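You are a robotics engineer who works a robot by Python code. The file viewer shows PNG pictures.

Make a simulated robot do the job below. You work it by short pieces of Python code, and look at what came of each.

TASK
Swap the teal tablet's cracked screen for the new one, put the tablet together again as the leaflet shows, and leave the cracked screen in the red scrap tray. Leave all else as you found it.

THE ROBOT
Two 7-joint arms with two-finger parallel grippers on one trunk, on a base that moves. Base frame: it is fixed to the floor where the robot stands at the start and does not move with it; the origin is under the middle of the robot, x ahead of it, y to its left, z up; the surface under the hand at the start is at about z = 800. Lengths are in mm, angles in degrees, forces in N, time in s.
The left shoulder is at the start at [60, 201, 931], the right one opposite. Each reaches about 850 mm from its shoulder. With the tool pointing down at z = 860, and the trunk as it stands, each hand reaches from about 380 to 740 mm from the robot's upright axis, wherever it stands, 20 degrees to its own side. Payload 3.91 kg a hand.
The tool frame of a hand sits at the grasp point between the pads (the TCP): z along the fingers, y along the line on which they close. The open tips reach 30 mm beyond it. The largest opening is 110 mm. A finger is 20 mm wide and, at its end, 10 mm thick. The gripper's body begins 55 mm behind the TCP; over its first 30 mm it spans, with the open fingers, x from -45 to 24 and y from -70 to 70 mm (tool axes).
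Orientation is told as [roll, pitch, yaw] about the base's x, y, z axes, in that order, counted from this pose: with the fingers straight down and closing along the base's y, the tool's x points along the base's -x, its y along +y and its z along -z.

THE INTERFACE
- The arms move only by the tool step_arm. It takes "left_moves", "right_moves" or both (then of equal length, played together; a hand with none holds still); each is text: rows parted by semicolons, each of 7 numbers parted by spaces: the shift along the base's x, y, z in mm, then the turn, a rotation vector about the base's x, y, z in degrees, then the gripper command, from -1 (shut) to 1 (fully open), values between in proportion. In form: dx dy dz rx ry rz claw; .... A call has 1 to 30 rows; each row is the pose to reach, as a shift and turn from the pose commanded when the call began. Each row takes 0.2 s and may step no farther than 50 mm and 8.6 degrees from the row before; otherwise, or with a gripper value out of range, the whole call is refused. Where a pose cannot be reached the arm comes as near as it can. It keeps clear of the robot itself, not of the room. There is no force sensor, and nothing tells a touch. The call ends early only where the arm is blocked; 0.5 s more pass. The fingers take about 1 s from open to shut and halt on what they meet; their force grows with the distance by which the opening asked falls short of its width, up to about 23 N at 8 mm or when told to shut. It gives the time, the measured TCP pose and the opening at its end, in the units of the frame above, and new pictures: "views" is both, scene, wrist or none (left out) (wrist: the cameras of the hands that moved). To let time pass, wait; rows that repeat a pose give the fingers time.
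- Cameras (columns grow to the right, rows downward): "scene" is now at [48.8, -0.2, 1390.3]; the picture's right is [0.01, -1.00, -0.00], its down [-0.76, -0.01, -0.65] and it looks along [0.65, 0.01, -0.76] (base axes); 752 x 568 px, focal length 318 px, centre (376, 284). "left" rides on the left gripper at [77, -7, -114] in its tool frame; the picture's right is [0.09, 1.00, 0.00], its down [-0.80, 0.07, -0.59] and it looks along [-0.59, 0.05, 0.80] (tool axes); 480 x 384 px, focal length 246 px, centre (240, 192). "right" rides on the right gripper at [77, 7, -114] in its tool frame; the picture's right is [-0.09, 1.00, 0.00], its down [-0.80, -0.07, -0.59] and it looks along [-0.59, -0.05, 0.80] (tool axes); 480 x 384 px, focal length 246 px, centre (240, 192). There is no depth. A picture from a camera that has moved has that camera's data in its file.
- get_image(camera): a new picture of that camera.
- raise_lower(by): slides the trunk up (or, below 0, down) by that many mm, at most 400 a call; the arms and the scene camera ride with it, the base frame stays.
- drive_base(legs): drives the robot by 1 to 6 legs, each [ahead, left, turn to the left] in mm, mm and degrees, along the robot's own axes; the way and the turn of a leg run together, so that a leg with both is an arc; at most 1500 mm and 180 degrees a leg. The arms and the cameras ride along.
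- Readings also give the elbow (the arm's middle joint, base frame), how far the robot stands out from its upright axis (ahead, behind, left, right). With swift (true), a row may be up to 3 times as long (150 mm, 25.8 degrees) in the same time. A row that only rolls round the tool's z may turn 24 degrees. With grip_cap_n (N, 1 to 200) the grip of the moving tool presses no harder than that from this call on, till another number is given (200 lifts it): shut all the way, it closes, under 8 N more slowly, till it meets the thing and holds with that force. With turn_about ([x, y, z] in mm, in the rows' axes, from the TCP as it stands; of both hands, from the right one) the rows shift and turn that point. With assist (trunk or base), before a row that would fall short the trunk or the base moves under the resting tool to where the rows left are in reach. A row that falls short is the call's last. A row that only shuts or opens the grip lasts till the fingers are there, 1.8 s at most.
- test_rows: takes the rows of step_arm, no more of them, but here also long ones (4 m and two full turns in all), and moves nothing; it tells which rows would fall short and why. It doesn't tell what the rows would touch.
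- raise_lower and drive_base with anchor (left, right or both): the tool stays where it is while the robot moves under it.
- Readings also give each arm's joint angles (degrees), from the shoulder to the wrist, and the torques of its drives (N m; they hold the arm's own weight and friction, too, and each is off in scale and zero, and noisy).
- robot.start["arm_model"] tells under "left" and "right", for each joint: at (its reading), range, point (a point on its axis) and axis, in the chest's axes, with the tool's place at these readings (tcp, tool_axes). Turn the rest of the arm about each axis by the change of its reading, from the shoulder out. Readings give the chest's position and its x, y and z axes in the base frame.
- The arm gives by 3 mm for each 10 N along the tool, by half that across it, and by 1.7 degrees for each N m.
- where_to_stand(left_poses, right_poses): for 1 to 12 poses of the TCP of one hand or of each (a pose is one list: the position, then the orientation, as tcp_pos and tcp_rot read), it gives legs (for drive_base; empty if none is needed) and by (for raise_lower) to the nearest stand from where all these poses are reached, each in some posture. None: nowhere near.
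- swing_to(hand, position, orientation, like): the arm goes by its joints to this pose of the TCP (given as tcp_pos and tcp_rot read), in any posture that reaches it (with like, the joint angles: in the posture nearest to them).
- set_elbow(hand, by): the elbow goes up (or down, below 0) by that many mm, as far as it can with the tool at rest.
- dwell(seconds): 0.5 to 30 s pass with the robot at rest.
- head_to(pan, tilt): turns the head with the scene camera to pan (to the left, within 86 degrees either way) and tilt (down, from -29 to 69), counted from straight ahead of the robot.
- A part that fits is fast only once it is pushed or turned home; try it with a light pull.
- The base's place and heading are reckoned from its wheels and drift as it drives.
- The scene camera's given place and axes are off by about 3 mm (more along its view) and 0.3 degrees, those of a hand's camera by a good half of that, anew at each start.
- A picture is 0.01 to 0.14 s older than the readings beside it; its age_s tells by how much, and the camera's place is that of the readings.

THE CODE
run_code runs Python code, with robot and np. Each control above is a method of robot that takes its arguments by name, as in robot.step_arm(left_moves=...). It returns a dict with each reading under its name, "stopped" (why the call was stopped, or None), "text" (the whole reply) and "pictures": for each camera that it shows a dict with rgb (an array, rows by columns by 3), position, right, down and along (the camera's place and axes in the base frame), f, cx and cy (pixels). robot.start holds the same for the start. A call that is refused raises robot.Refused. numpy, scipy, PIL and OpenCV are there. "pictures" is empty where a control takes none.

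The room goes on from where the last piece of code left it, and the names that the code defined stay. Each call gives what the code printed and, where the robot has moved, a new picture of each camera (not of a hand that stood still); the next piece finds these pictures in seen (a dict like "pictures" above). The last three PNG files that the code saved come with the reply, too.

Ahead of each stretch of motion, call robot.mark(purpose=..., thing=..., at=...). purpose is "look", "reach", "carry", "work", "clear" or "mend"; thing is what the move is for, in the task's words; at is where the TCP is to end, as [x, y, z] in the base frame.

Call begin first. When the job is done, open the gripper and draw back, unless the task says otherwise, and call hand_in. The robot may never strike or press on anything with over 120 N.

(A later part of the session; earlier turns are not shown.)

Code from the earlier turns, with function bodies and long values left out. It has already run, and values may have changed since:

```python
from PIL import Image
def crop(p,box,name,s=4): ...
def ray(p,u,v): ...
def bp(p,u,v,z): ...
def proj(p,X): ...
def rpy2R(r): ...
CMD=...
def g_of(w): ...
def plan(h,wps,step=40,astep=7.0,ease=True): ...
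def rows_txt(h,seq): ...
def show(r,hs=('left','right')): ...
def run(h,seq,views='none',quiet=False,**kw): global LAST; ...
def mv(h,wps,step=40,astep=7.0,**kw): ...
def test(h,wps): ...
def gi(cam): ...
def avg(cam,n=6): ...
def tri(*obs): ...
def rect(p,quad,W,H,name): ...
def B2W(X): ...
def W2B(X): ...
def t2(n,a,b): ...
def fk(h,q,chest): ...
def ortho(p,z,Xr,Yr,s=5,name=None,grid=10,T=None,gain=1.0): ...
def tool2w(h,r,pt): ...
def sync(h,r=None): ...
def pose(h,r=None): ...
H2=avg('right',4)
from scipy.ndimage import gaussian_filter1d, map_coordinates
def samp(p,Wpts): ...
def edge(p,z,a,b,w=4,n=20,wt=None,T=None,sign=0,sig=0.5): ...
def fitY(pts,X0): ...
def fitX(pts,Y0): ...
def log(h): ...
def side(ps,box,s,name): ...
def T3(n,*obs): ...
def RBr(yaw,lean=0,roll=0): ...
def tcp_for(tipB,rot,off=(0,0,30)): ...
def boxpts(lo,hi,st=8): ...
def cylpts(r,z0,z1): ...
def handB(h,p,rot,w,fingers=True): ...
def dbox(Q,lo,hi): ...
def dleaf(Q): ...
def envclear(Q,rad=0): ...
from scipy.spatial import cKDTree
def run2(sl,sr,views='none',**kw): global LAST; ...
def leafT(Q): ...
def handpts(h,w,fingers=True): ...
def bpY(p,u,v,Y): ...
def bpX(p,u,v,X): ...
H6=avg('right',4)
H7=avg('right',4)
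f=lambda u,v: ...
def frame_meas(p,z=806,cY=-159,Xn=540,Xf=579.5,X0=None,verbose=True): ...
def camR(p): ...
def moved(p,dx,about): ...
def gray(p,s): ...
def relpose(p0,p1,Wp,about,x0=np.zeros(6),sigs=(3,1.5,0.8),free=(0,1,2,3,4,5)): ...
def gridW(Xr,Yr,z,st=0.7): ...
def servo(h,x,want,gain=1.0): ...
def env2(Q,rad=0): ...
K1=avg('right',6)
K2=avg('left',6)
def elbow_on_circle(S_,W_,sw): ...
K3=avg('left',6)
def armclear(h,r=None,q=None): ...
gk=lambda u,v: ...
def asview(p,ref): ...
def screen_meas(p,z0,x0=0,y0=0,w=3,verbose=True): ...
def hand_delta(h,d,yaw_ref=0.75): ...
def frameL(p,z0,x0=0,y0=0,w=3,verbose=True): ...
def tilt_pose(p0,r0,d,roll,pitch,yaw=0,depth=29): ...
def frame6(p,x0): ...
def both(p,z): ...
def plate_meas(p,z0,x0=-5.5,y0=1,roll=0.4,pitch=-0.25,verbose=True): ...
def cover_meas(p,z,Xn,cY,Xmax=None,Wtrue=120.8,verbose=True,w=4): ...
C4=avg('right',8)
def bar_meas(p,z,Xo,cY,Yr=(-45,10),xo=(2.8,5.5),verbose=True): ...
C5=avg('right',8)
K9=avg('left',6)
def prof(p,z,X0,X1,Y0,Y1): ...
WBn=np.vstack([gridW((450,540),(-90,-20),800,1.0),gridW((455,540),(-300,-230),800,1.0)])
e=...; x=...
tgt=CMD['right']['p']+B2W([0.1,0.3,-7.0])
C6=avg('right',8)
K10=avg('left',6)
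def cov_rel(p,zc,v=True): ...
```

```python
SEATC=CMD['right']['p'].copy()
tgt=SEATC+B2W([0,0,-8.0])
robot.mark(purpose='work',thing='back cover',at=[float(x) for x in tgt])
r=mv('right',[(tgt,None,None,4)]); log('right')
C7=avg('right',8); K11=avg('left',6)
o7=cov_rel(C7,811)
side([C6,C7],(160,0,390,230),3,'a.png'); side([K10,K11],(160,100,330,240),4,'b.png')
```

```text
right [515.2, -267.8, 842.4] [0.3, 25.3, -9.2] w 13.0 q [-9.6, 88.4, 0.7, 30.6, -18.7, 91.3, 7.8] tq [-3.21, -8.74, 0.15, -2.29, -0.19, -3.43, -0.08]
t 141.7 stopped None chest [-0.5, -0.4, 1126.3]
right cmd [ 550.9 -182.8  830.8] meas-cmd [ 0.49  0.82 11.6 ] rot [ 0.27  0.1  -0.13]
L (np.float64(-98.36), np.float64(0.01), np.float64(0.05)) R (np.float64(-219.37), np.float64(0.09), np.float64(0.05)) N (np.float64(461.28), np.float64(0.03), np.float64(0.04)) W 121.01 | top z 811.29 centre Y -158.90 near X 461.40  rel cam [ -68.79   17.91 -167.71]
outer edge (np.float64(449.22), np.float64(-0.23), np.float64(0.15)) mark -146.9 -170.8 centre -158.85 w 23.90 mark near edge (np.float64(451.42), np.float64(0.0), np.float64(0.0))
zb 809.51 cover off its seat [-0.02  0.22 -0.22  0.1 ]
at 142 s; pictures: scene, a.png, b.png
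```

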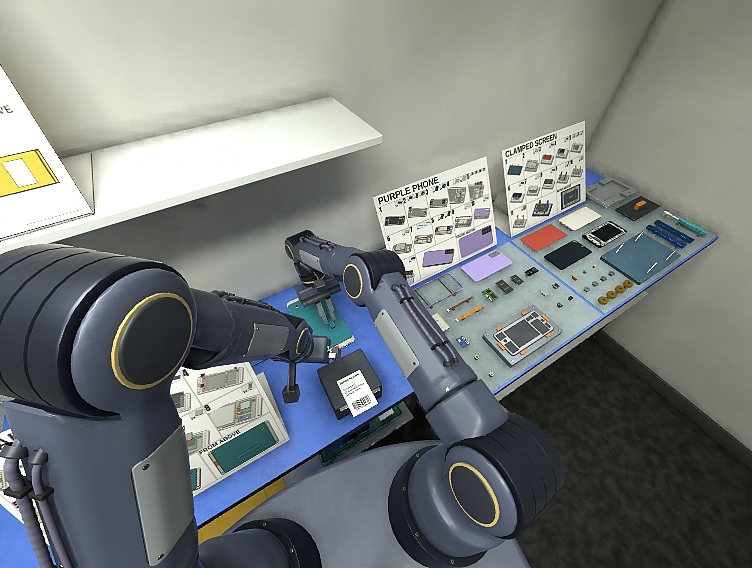

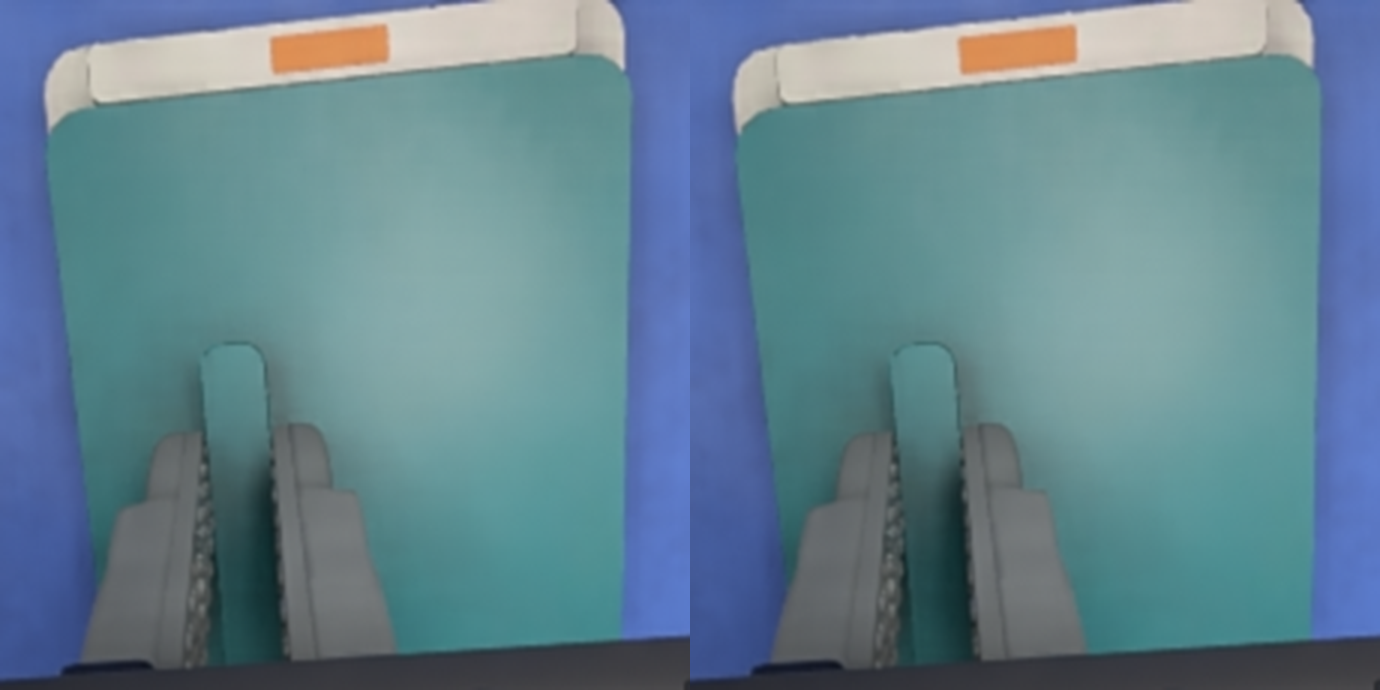

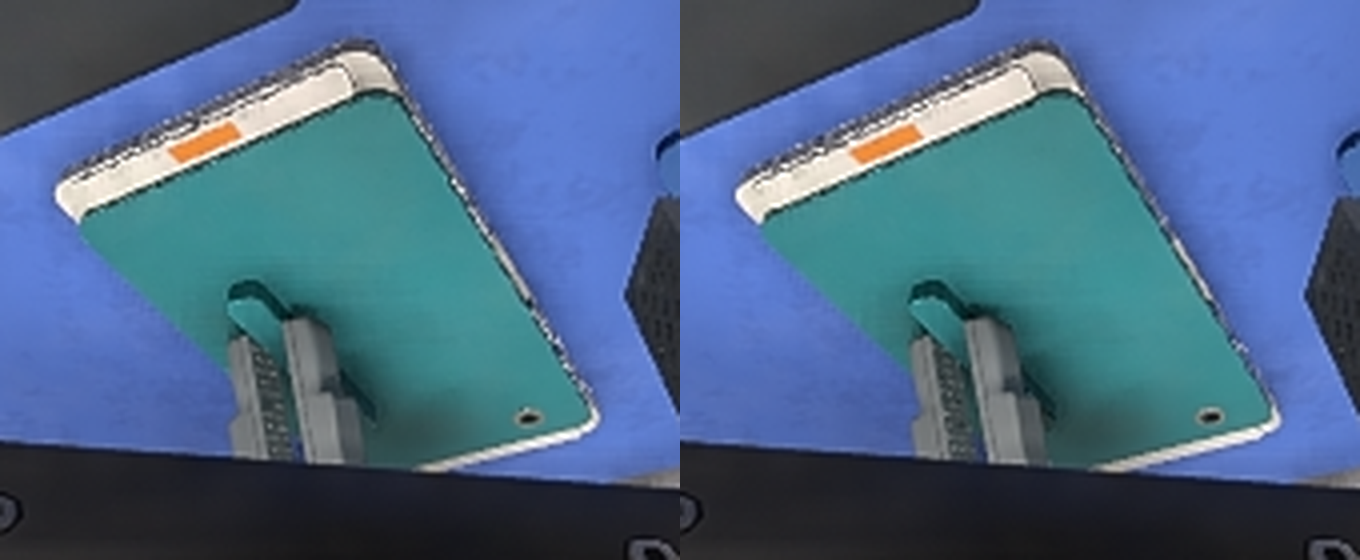

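```python
tgt=SEATC+B2W([0,0,8.0])
robot.mark(purpose='work',thing='back cover',at=[float(x) for x in tgt])
r=mv('right',[(SEATC+B2W([0,0,1.0]),None,None,2),(tgt,None,None,3)]); log('right')
C8=avg('right',8); K12=avg('left',6)
o8=cov_rel(C8,814)
side([C7,C8],(160,0,480,230),2.2,'a.png'); side([K10,K12],(160,100,330,240),4,'b.png')
```

```text
right [515.5, -269.6, 847.1] [0.1, 25.1, -9.2] w 13.0 q [-9.8, 86.8, 0.6, 33.0, -18.6, 90.2, 8.2] tq [-7.55, -20.59, 1.52, -5.88, 0.22, 0.86, -0.11]
t 143.0 stopped None chest [2.5, -1.7, 1127.4]
right cmd [ 550.9 -182.8  846.8] meas-cmd [ 1.07 -0.91  0.3 ] rot [ 0.09 -0.1  -0.04]
L (np.float64(-98.14), np.float64(0.32), np.float64(0.05)) R (np.float64(-219.12), np.float64(-0.07), np.float64(0.04)) N (np.float64(462.27), np.float64(0.06), np.float64(0.04)) W 120.98 | top z 814.25 centre Y -158.66 near X 462.37  rel cam [ -67.59   17.99 -168.05]
outer edge (np.float64(450.44), np.float64(0.05), np.float64(0.06)) mark -146.85 -170.6 centre -158.73 w 23.75 mark near edge (np.float64(452.69), np.float64(0.05), np.float64(0.05))
zb 812.88 cover off its seat [-0.27  0.34 -0.63 -0.13]
at 143 s; pictures: scene, right, a.png, b.png
```

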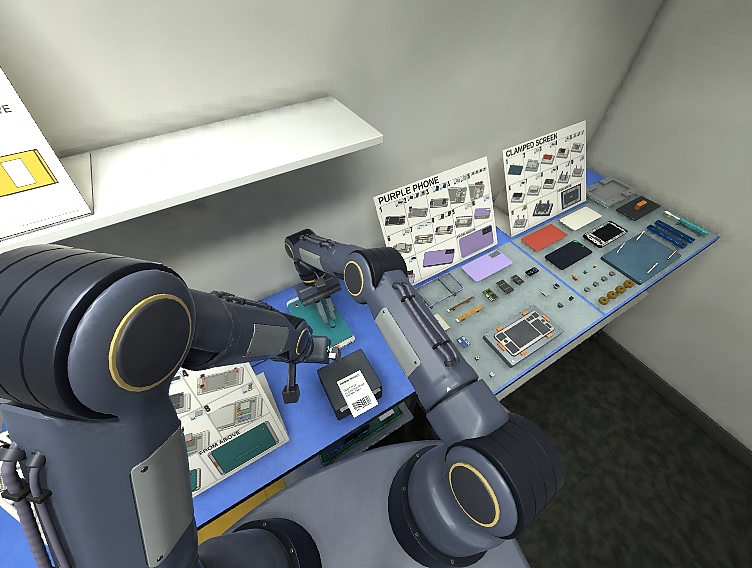

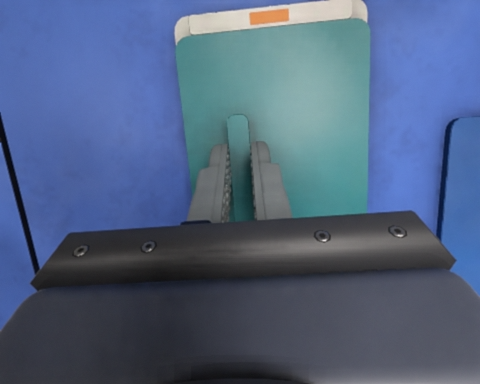

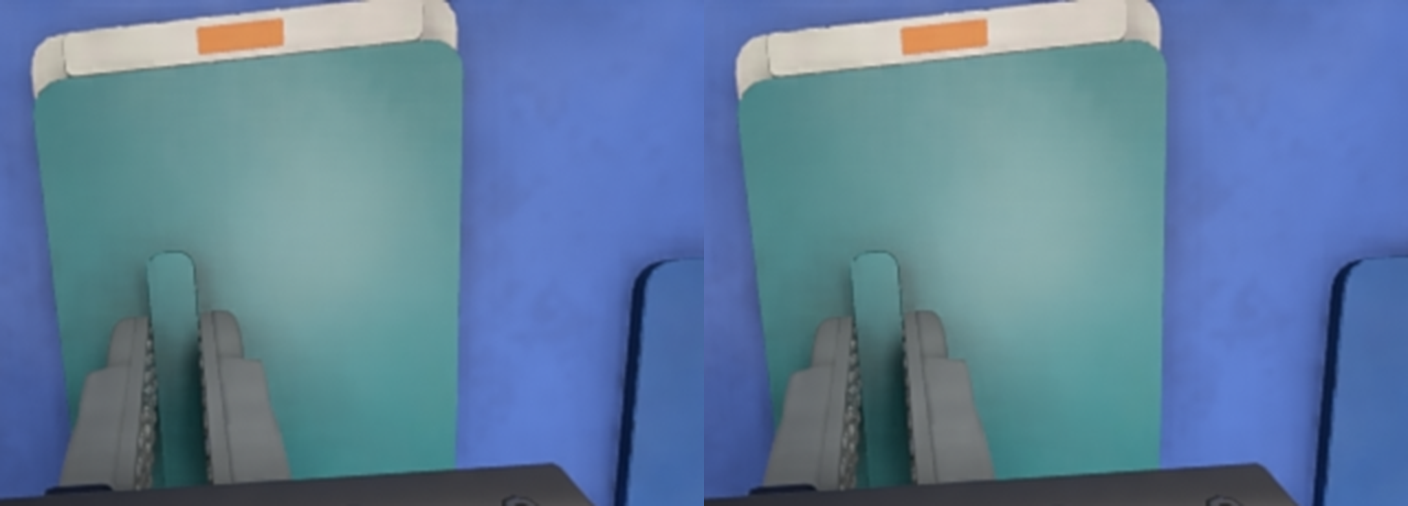

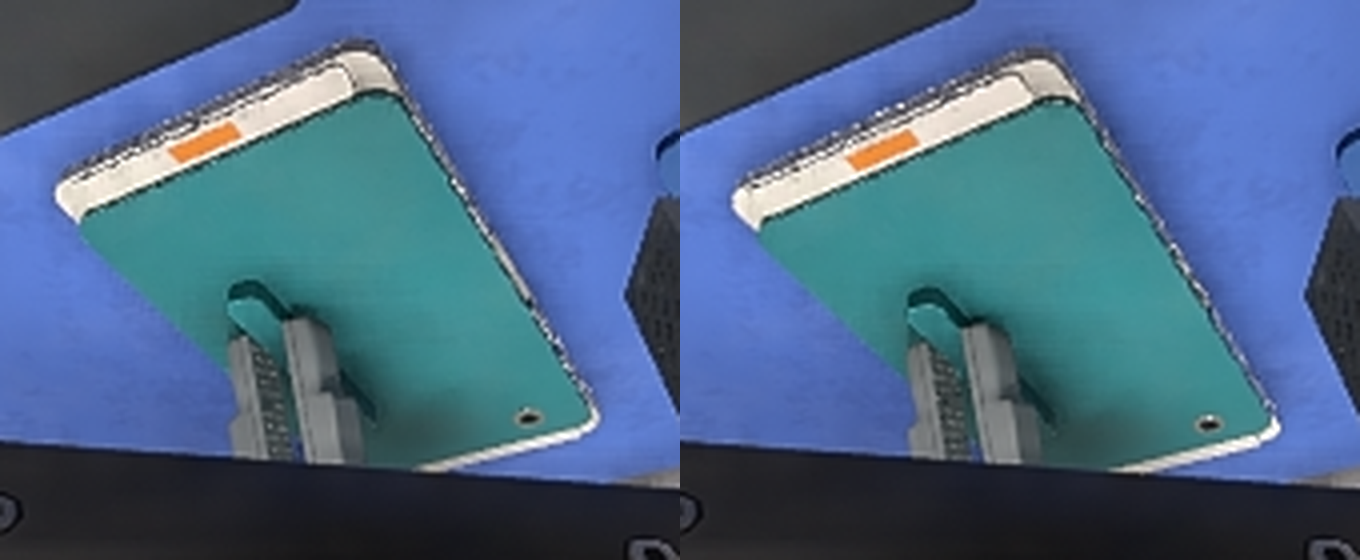

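```python
tgt=SEATC+B2W([0,0,1.3])
robot.mark(purpose='carry',thing='teal tablet',at=[float(x) for x in tgt])
r=mv('right',[(tgt,None,None,3)]); log('right')
C9=avg('right',6); o9=cov_rel(C9,811)
outP=B2W([535,-195,925]); outR=RBr(0,-8)
W_=[(None,None,g_of(34),1),(tgt+B2W([0,0,22]),None,g_of(45),1),(B2W([545,-187,895]),RBr(0,-17),g_of(90),2),(outP,outR,1.0,2)]
LH=cKDTree(handB('left',CMD['left']['p'],CMD['left']['r'],110))
for p_,r_,g_ in plan('right',W_,step=25):
    Q=handB('right',p_,r_,(g_+1)*55); print(W2B(p_).round(),env2(Q),'left',LH.query(Q)[0].min().round())
```

```text
right [514.9, -268.1, 842.5] [0.2, 25.2, -9.1] w 13.0 q [-9.7, 87.5, 0.7, 32.5, -18.6, 90.2, 8.1] tq [-5.65, -17.62, 0.72, -4.41, -0.12, 0.19, -0.08]
t 143.8 stopped None chest [2.1, -1.4, 1127.6]
right cmd [ 550.9 -182.8  840.1] meas-cmd [0.24 0.47 2.4 ] rot [0.18 0.   0.01]
L (np.float64(-96.88), np.float64(0.19), np.float64(0.05)) R (np.float64(-218.26), np.float64(0.12), np.float64(0.04)) N (np.float64(459.65), np.float64(0.09), np.float64(0.03)) W 121.38 | top z 811.81 centre Y -157.66 near X 459.98  rel cam [ -68.03   18.19 -167.79]
outer edge (np.float64(447.93), np.float64(-0.08), np.float64(0.13)) mark -145.8 -169.6 centre -157.70 w 23.80 mark near edge (np.float64(450.14), np.float64(0.19), np.float64(0.03))
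zb 810.18 cover off its seat [-0.15  0.31 -0.38  0.03]
[ 551. -183.  840.] {'leaf': 204, 'printer': 136, 'shelf': 198, 'wall': 31, 'purple': 132} left 122.0
[ 551. -183.  862.] {'leaf': 197, 'printer': 136, 'shelf': 176, 'wall': 31, 'purple': 132} left 116.0
[ 548. -185.  879.] {'leaf': 187, 'printer': 135, 'shelf': 156, 'wall': 50, 'purple': 130} left 106.0
[ 545. -187.  895.] {'leaf': 179, 'printer': 134, 'shelf': 137, 'wall': 69, 'purple': 128} left 97.0
[ 540. -191.  910.] {'leaf': 174, 'printer': 131, 'shelf': 120, 'wall': 92, 'purple': 127} left 88.0
[ 535. -195.  925.] {'leaf': 172, 'printer': 129, 'shelf': 106, 'wall': 116, 'purple': 128} left 81.0
at 144 s; pictures: scene, right
```

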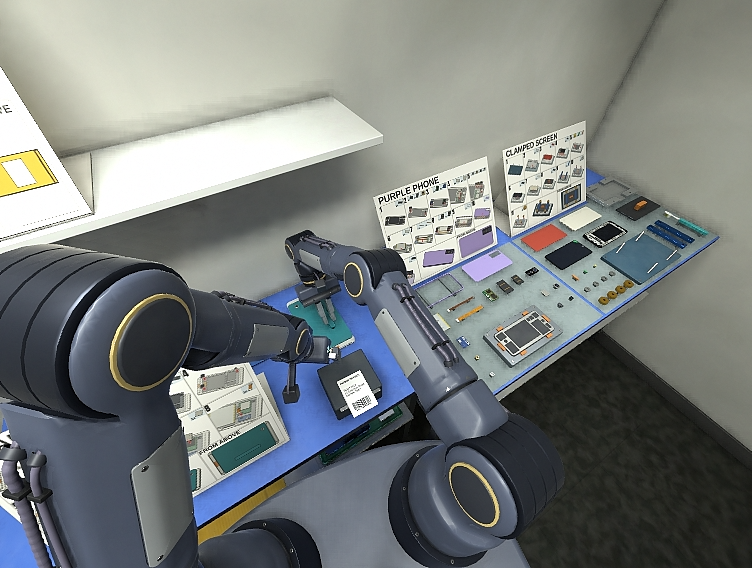

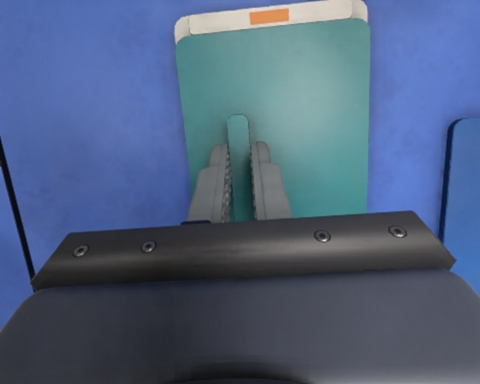

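```python
outP=B2W([530,-200,955]); outR=RBr(0,-3)
robot.mark(purpose='clear',thing='teal tablet',at=[float(x) for x in outP])
W_=[(None,None,g_of(30),1),(tgt+B2W([0,0,22]),None,g_of(45),1),(B2W([545,-187,895]),RBr(0,-18),g_of(90),1),(outP,outR,1.0,3)]
r=mv('right',W_); log('right'); print(armclear('right'))
C10=avg('right',8); K13=avg('left',8); Sx=avg('scene',6)
crop(C10,(140,0,400,230),'a.png',4); crop(K13,(150,90,330,240),'b.png',5); crop(Sx,(130,230,470,500),'c.png',3.5)
```

```text
right [491.5, -283.5, 954.6] [0.1, 2.8, -9.2] w 109.5 q [-11.9, 55.1, 1.5, 74.0, -23.8, 60.6, 15.7] tq [-6.15, -16.18, 2.27, -4.63, -0.02, 0.0, -0.03]
t 146.1 stopped None chest [1.9, -1.7, 1125.1]
right cmd [ 530. -200.  955.] meas-cmd [ 0.5  -1.27 -0.4 ] rot [ 0.1  -0.2  -0.01]
('elbow', array([ 285., -275., 1326.]), 'wrist', array([ 539., -201., 1161.]), {'leaf': 215, 'printer': 266, 'shelf': 54, 'wall': 145})
at 146 s; pictures: scene, right, a.png, b.png, c.png
```

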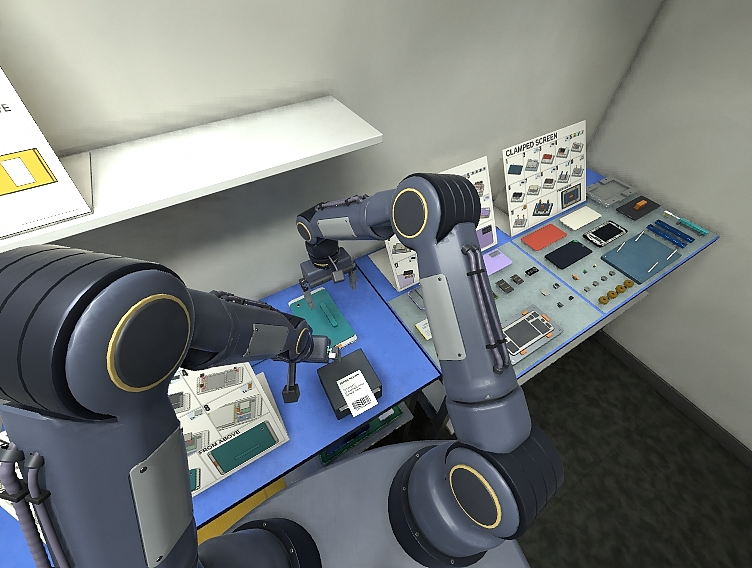

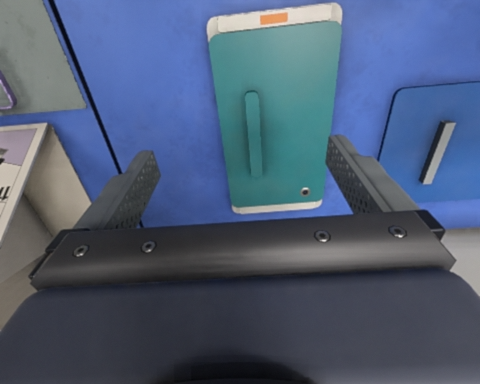

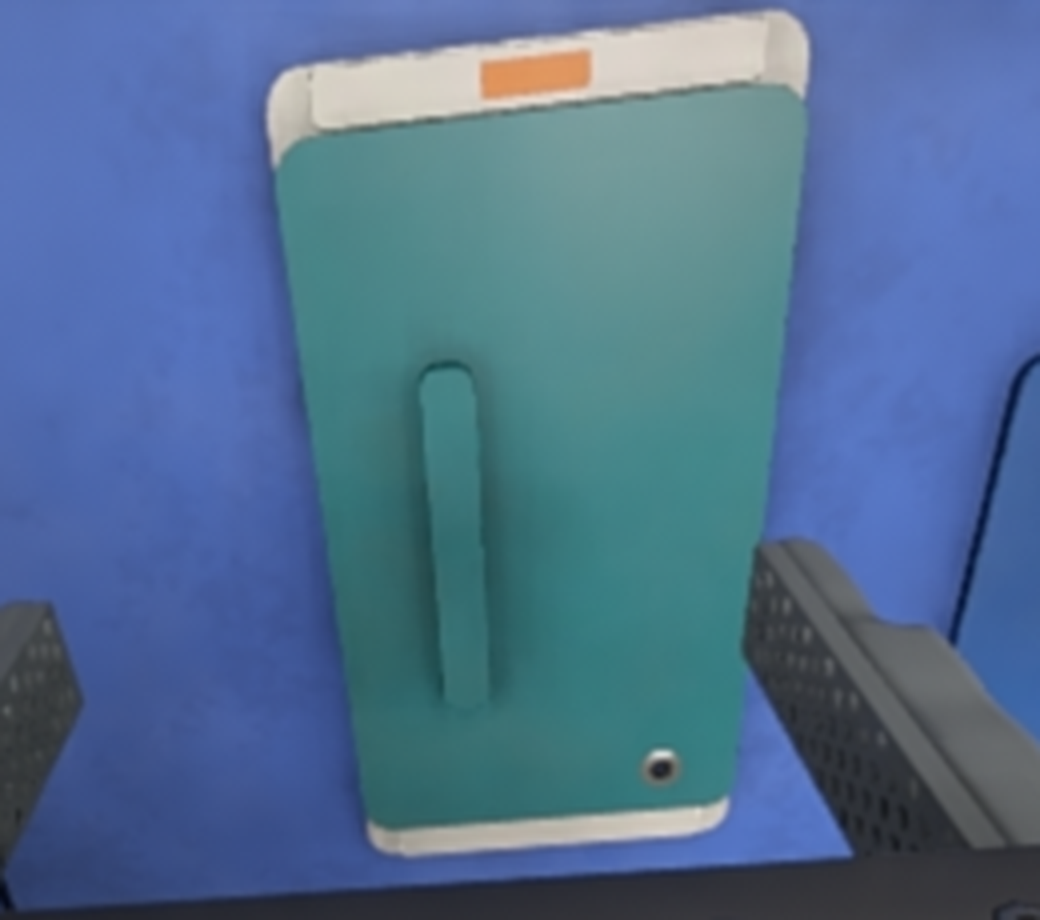

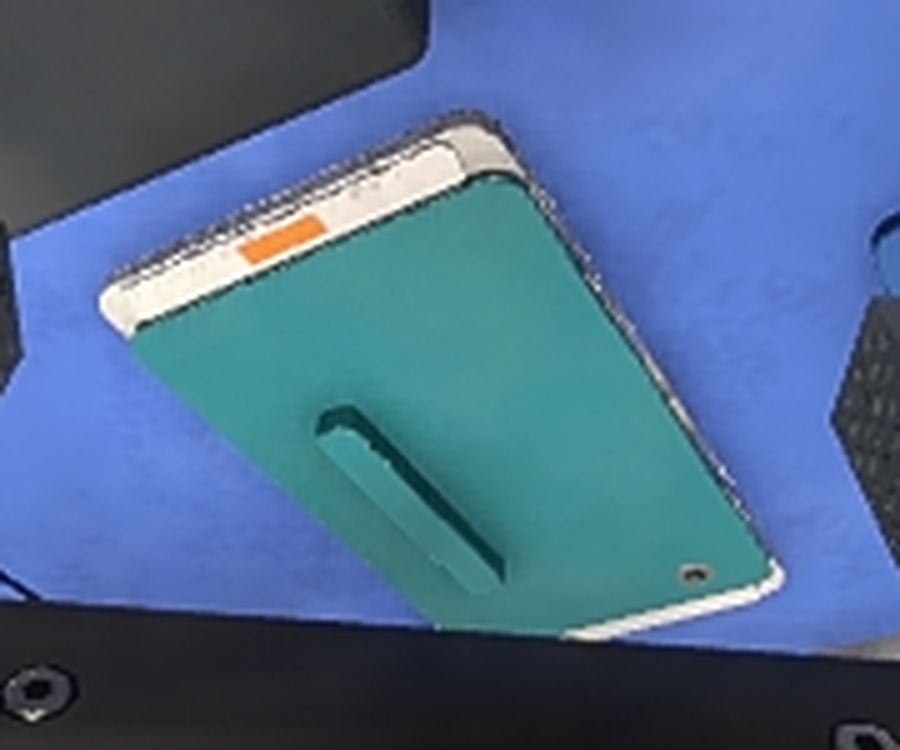

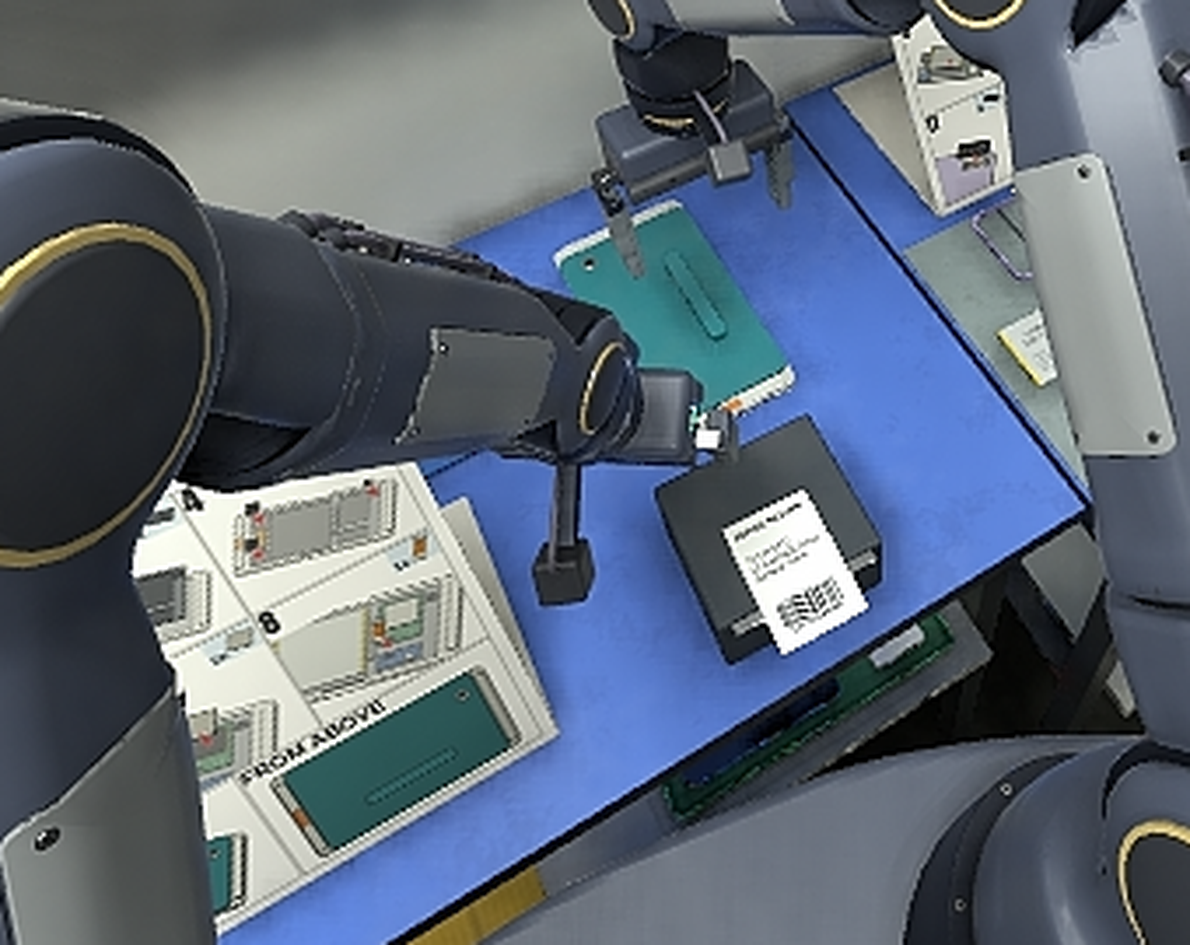

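```python
for n_ in ['H1','H2','H3','H4']:
    print(n_,W2B(globals()[n_]['position']))
Ia=ortho(H2,810,(440,690),(-240,-85),s=3.6,name='a.png',grid=0); Ib=ortho(C10,810,(440,690),(-240,-85),s=3.6,name='a.png',grid=0)
o=Image.new('RGB',(Ia.width*2,Ia.height)); o.paste(Ia,(0,0)); o.paste(Ib,(Ia.width,0)); o.save('a.png')
m=cover_meas(C10,810,461,-165,600,w=5); b=bar_meas(C10,m[2]-2,448.5,-165,Yr=(-45,45)); print(m[0]-b[0],m[1]-b[1])
side([K1,K2,K3],(0,0,480,384),1.0,'b.png')
crop(avg('left',4),(0,0,480,384),'c.png',2)
```

```text
H1 [ 466.51 -155.82 1040.2 ]
H2 [ 477.64 -173.87  987.  ]
H3 [ 481.07 -173.11  959.9 ]
H4 [ 480.37 -173.83  960.5 ]
L (np.float64(-105.89), np.float64(0.75), np.float64(0.39)) R (np.float64(-226.91), np.float64(0.51), np.float64(0.05)) N (np.float64(460.13), np.float64(0.55), np.float64(0.07)) W 121.02 | top z 810.48 centre Y -166.45 near X 460.13  rel cam [   2.08   29.64 -262.72]
outer edge (np.float64(447.24), np.float64(0.43), np.float64(0.1)) mark -154.65 -178.5 centre -166.57 w 23.85 mark near edge (np.float64(450.0), np.float64(0.29), np.float64(0.04))
12.886206520146686 0.12102719068775514
at 146 s; pictures: a.png, b.png, c.png
```

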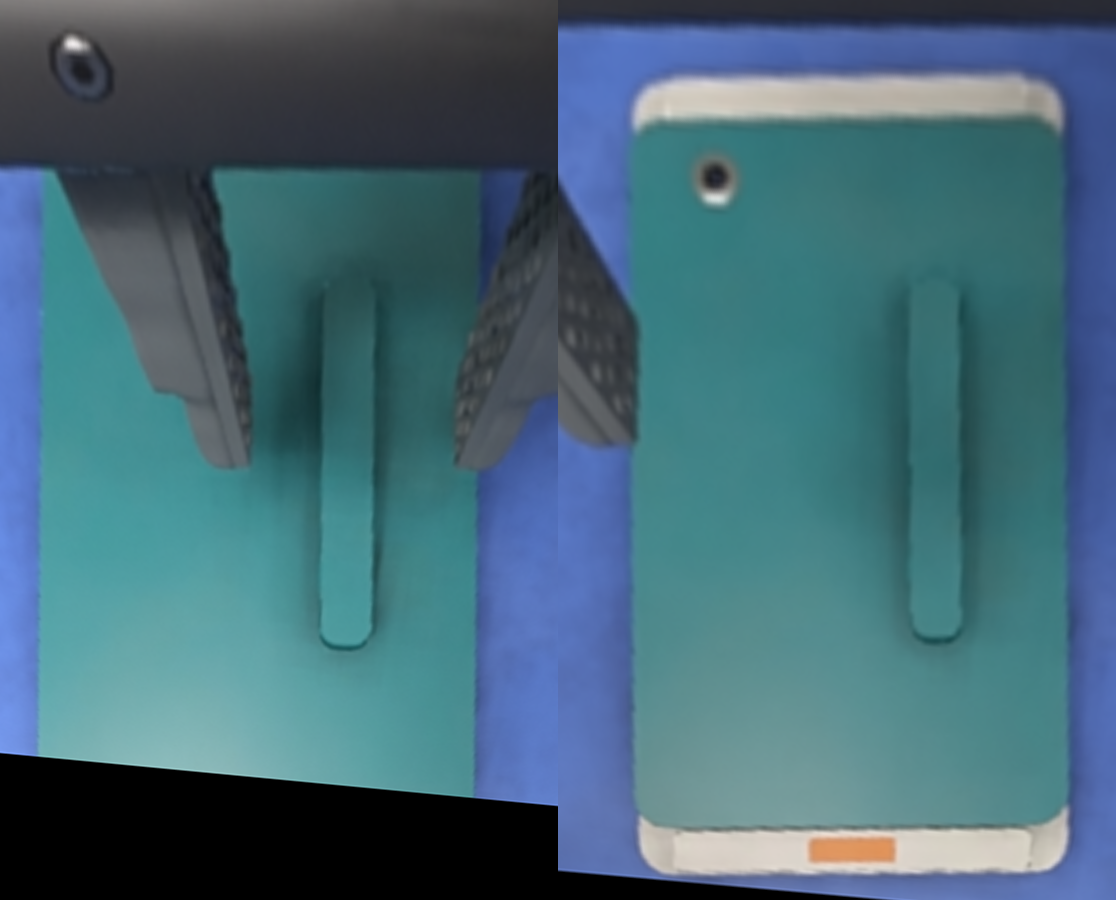

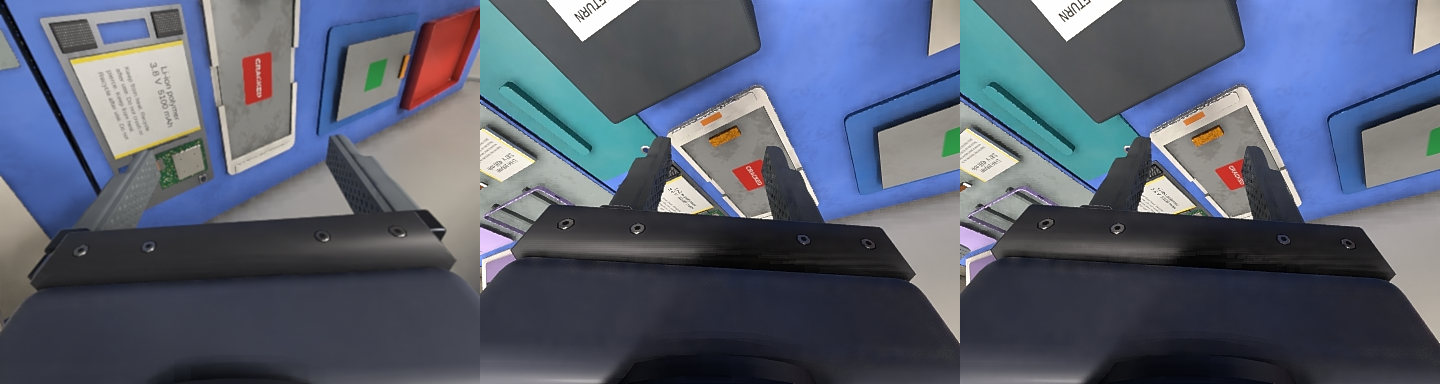

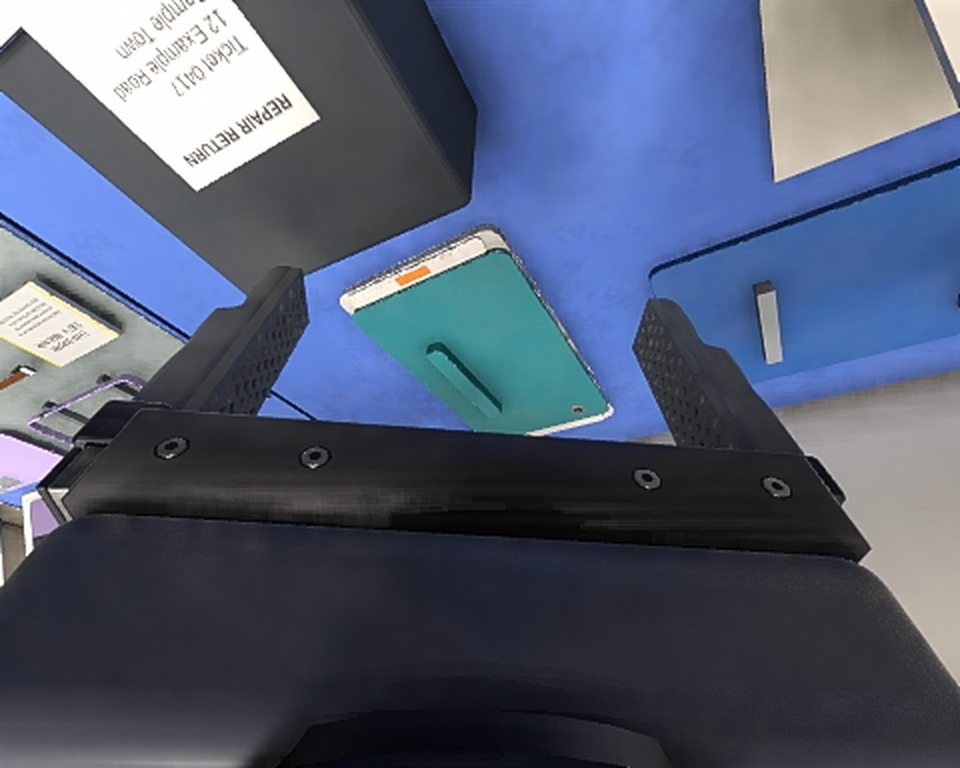

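Request:
hand_in()

```text
Handed in.
```

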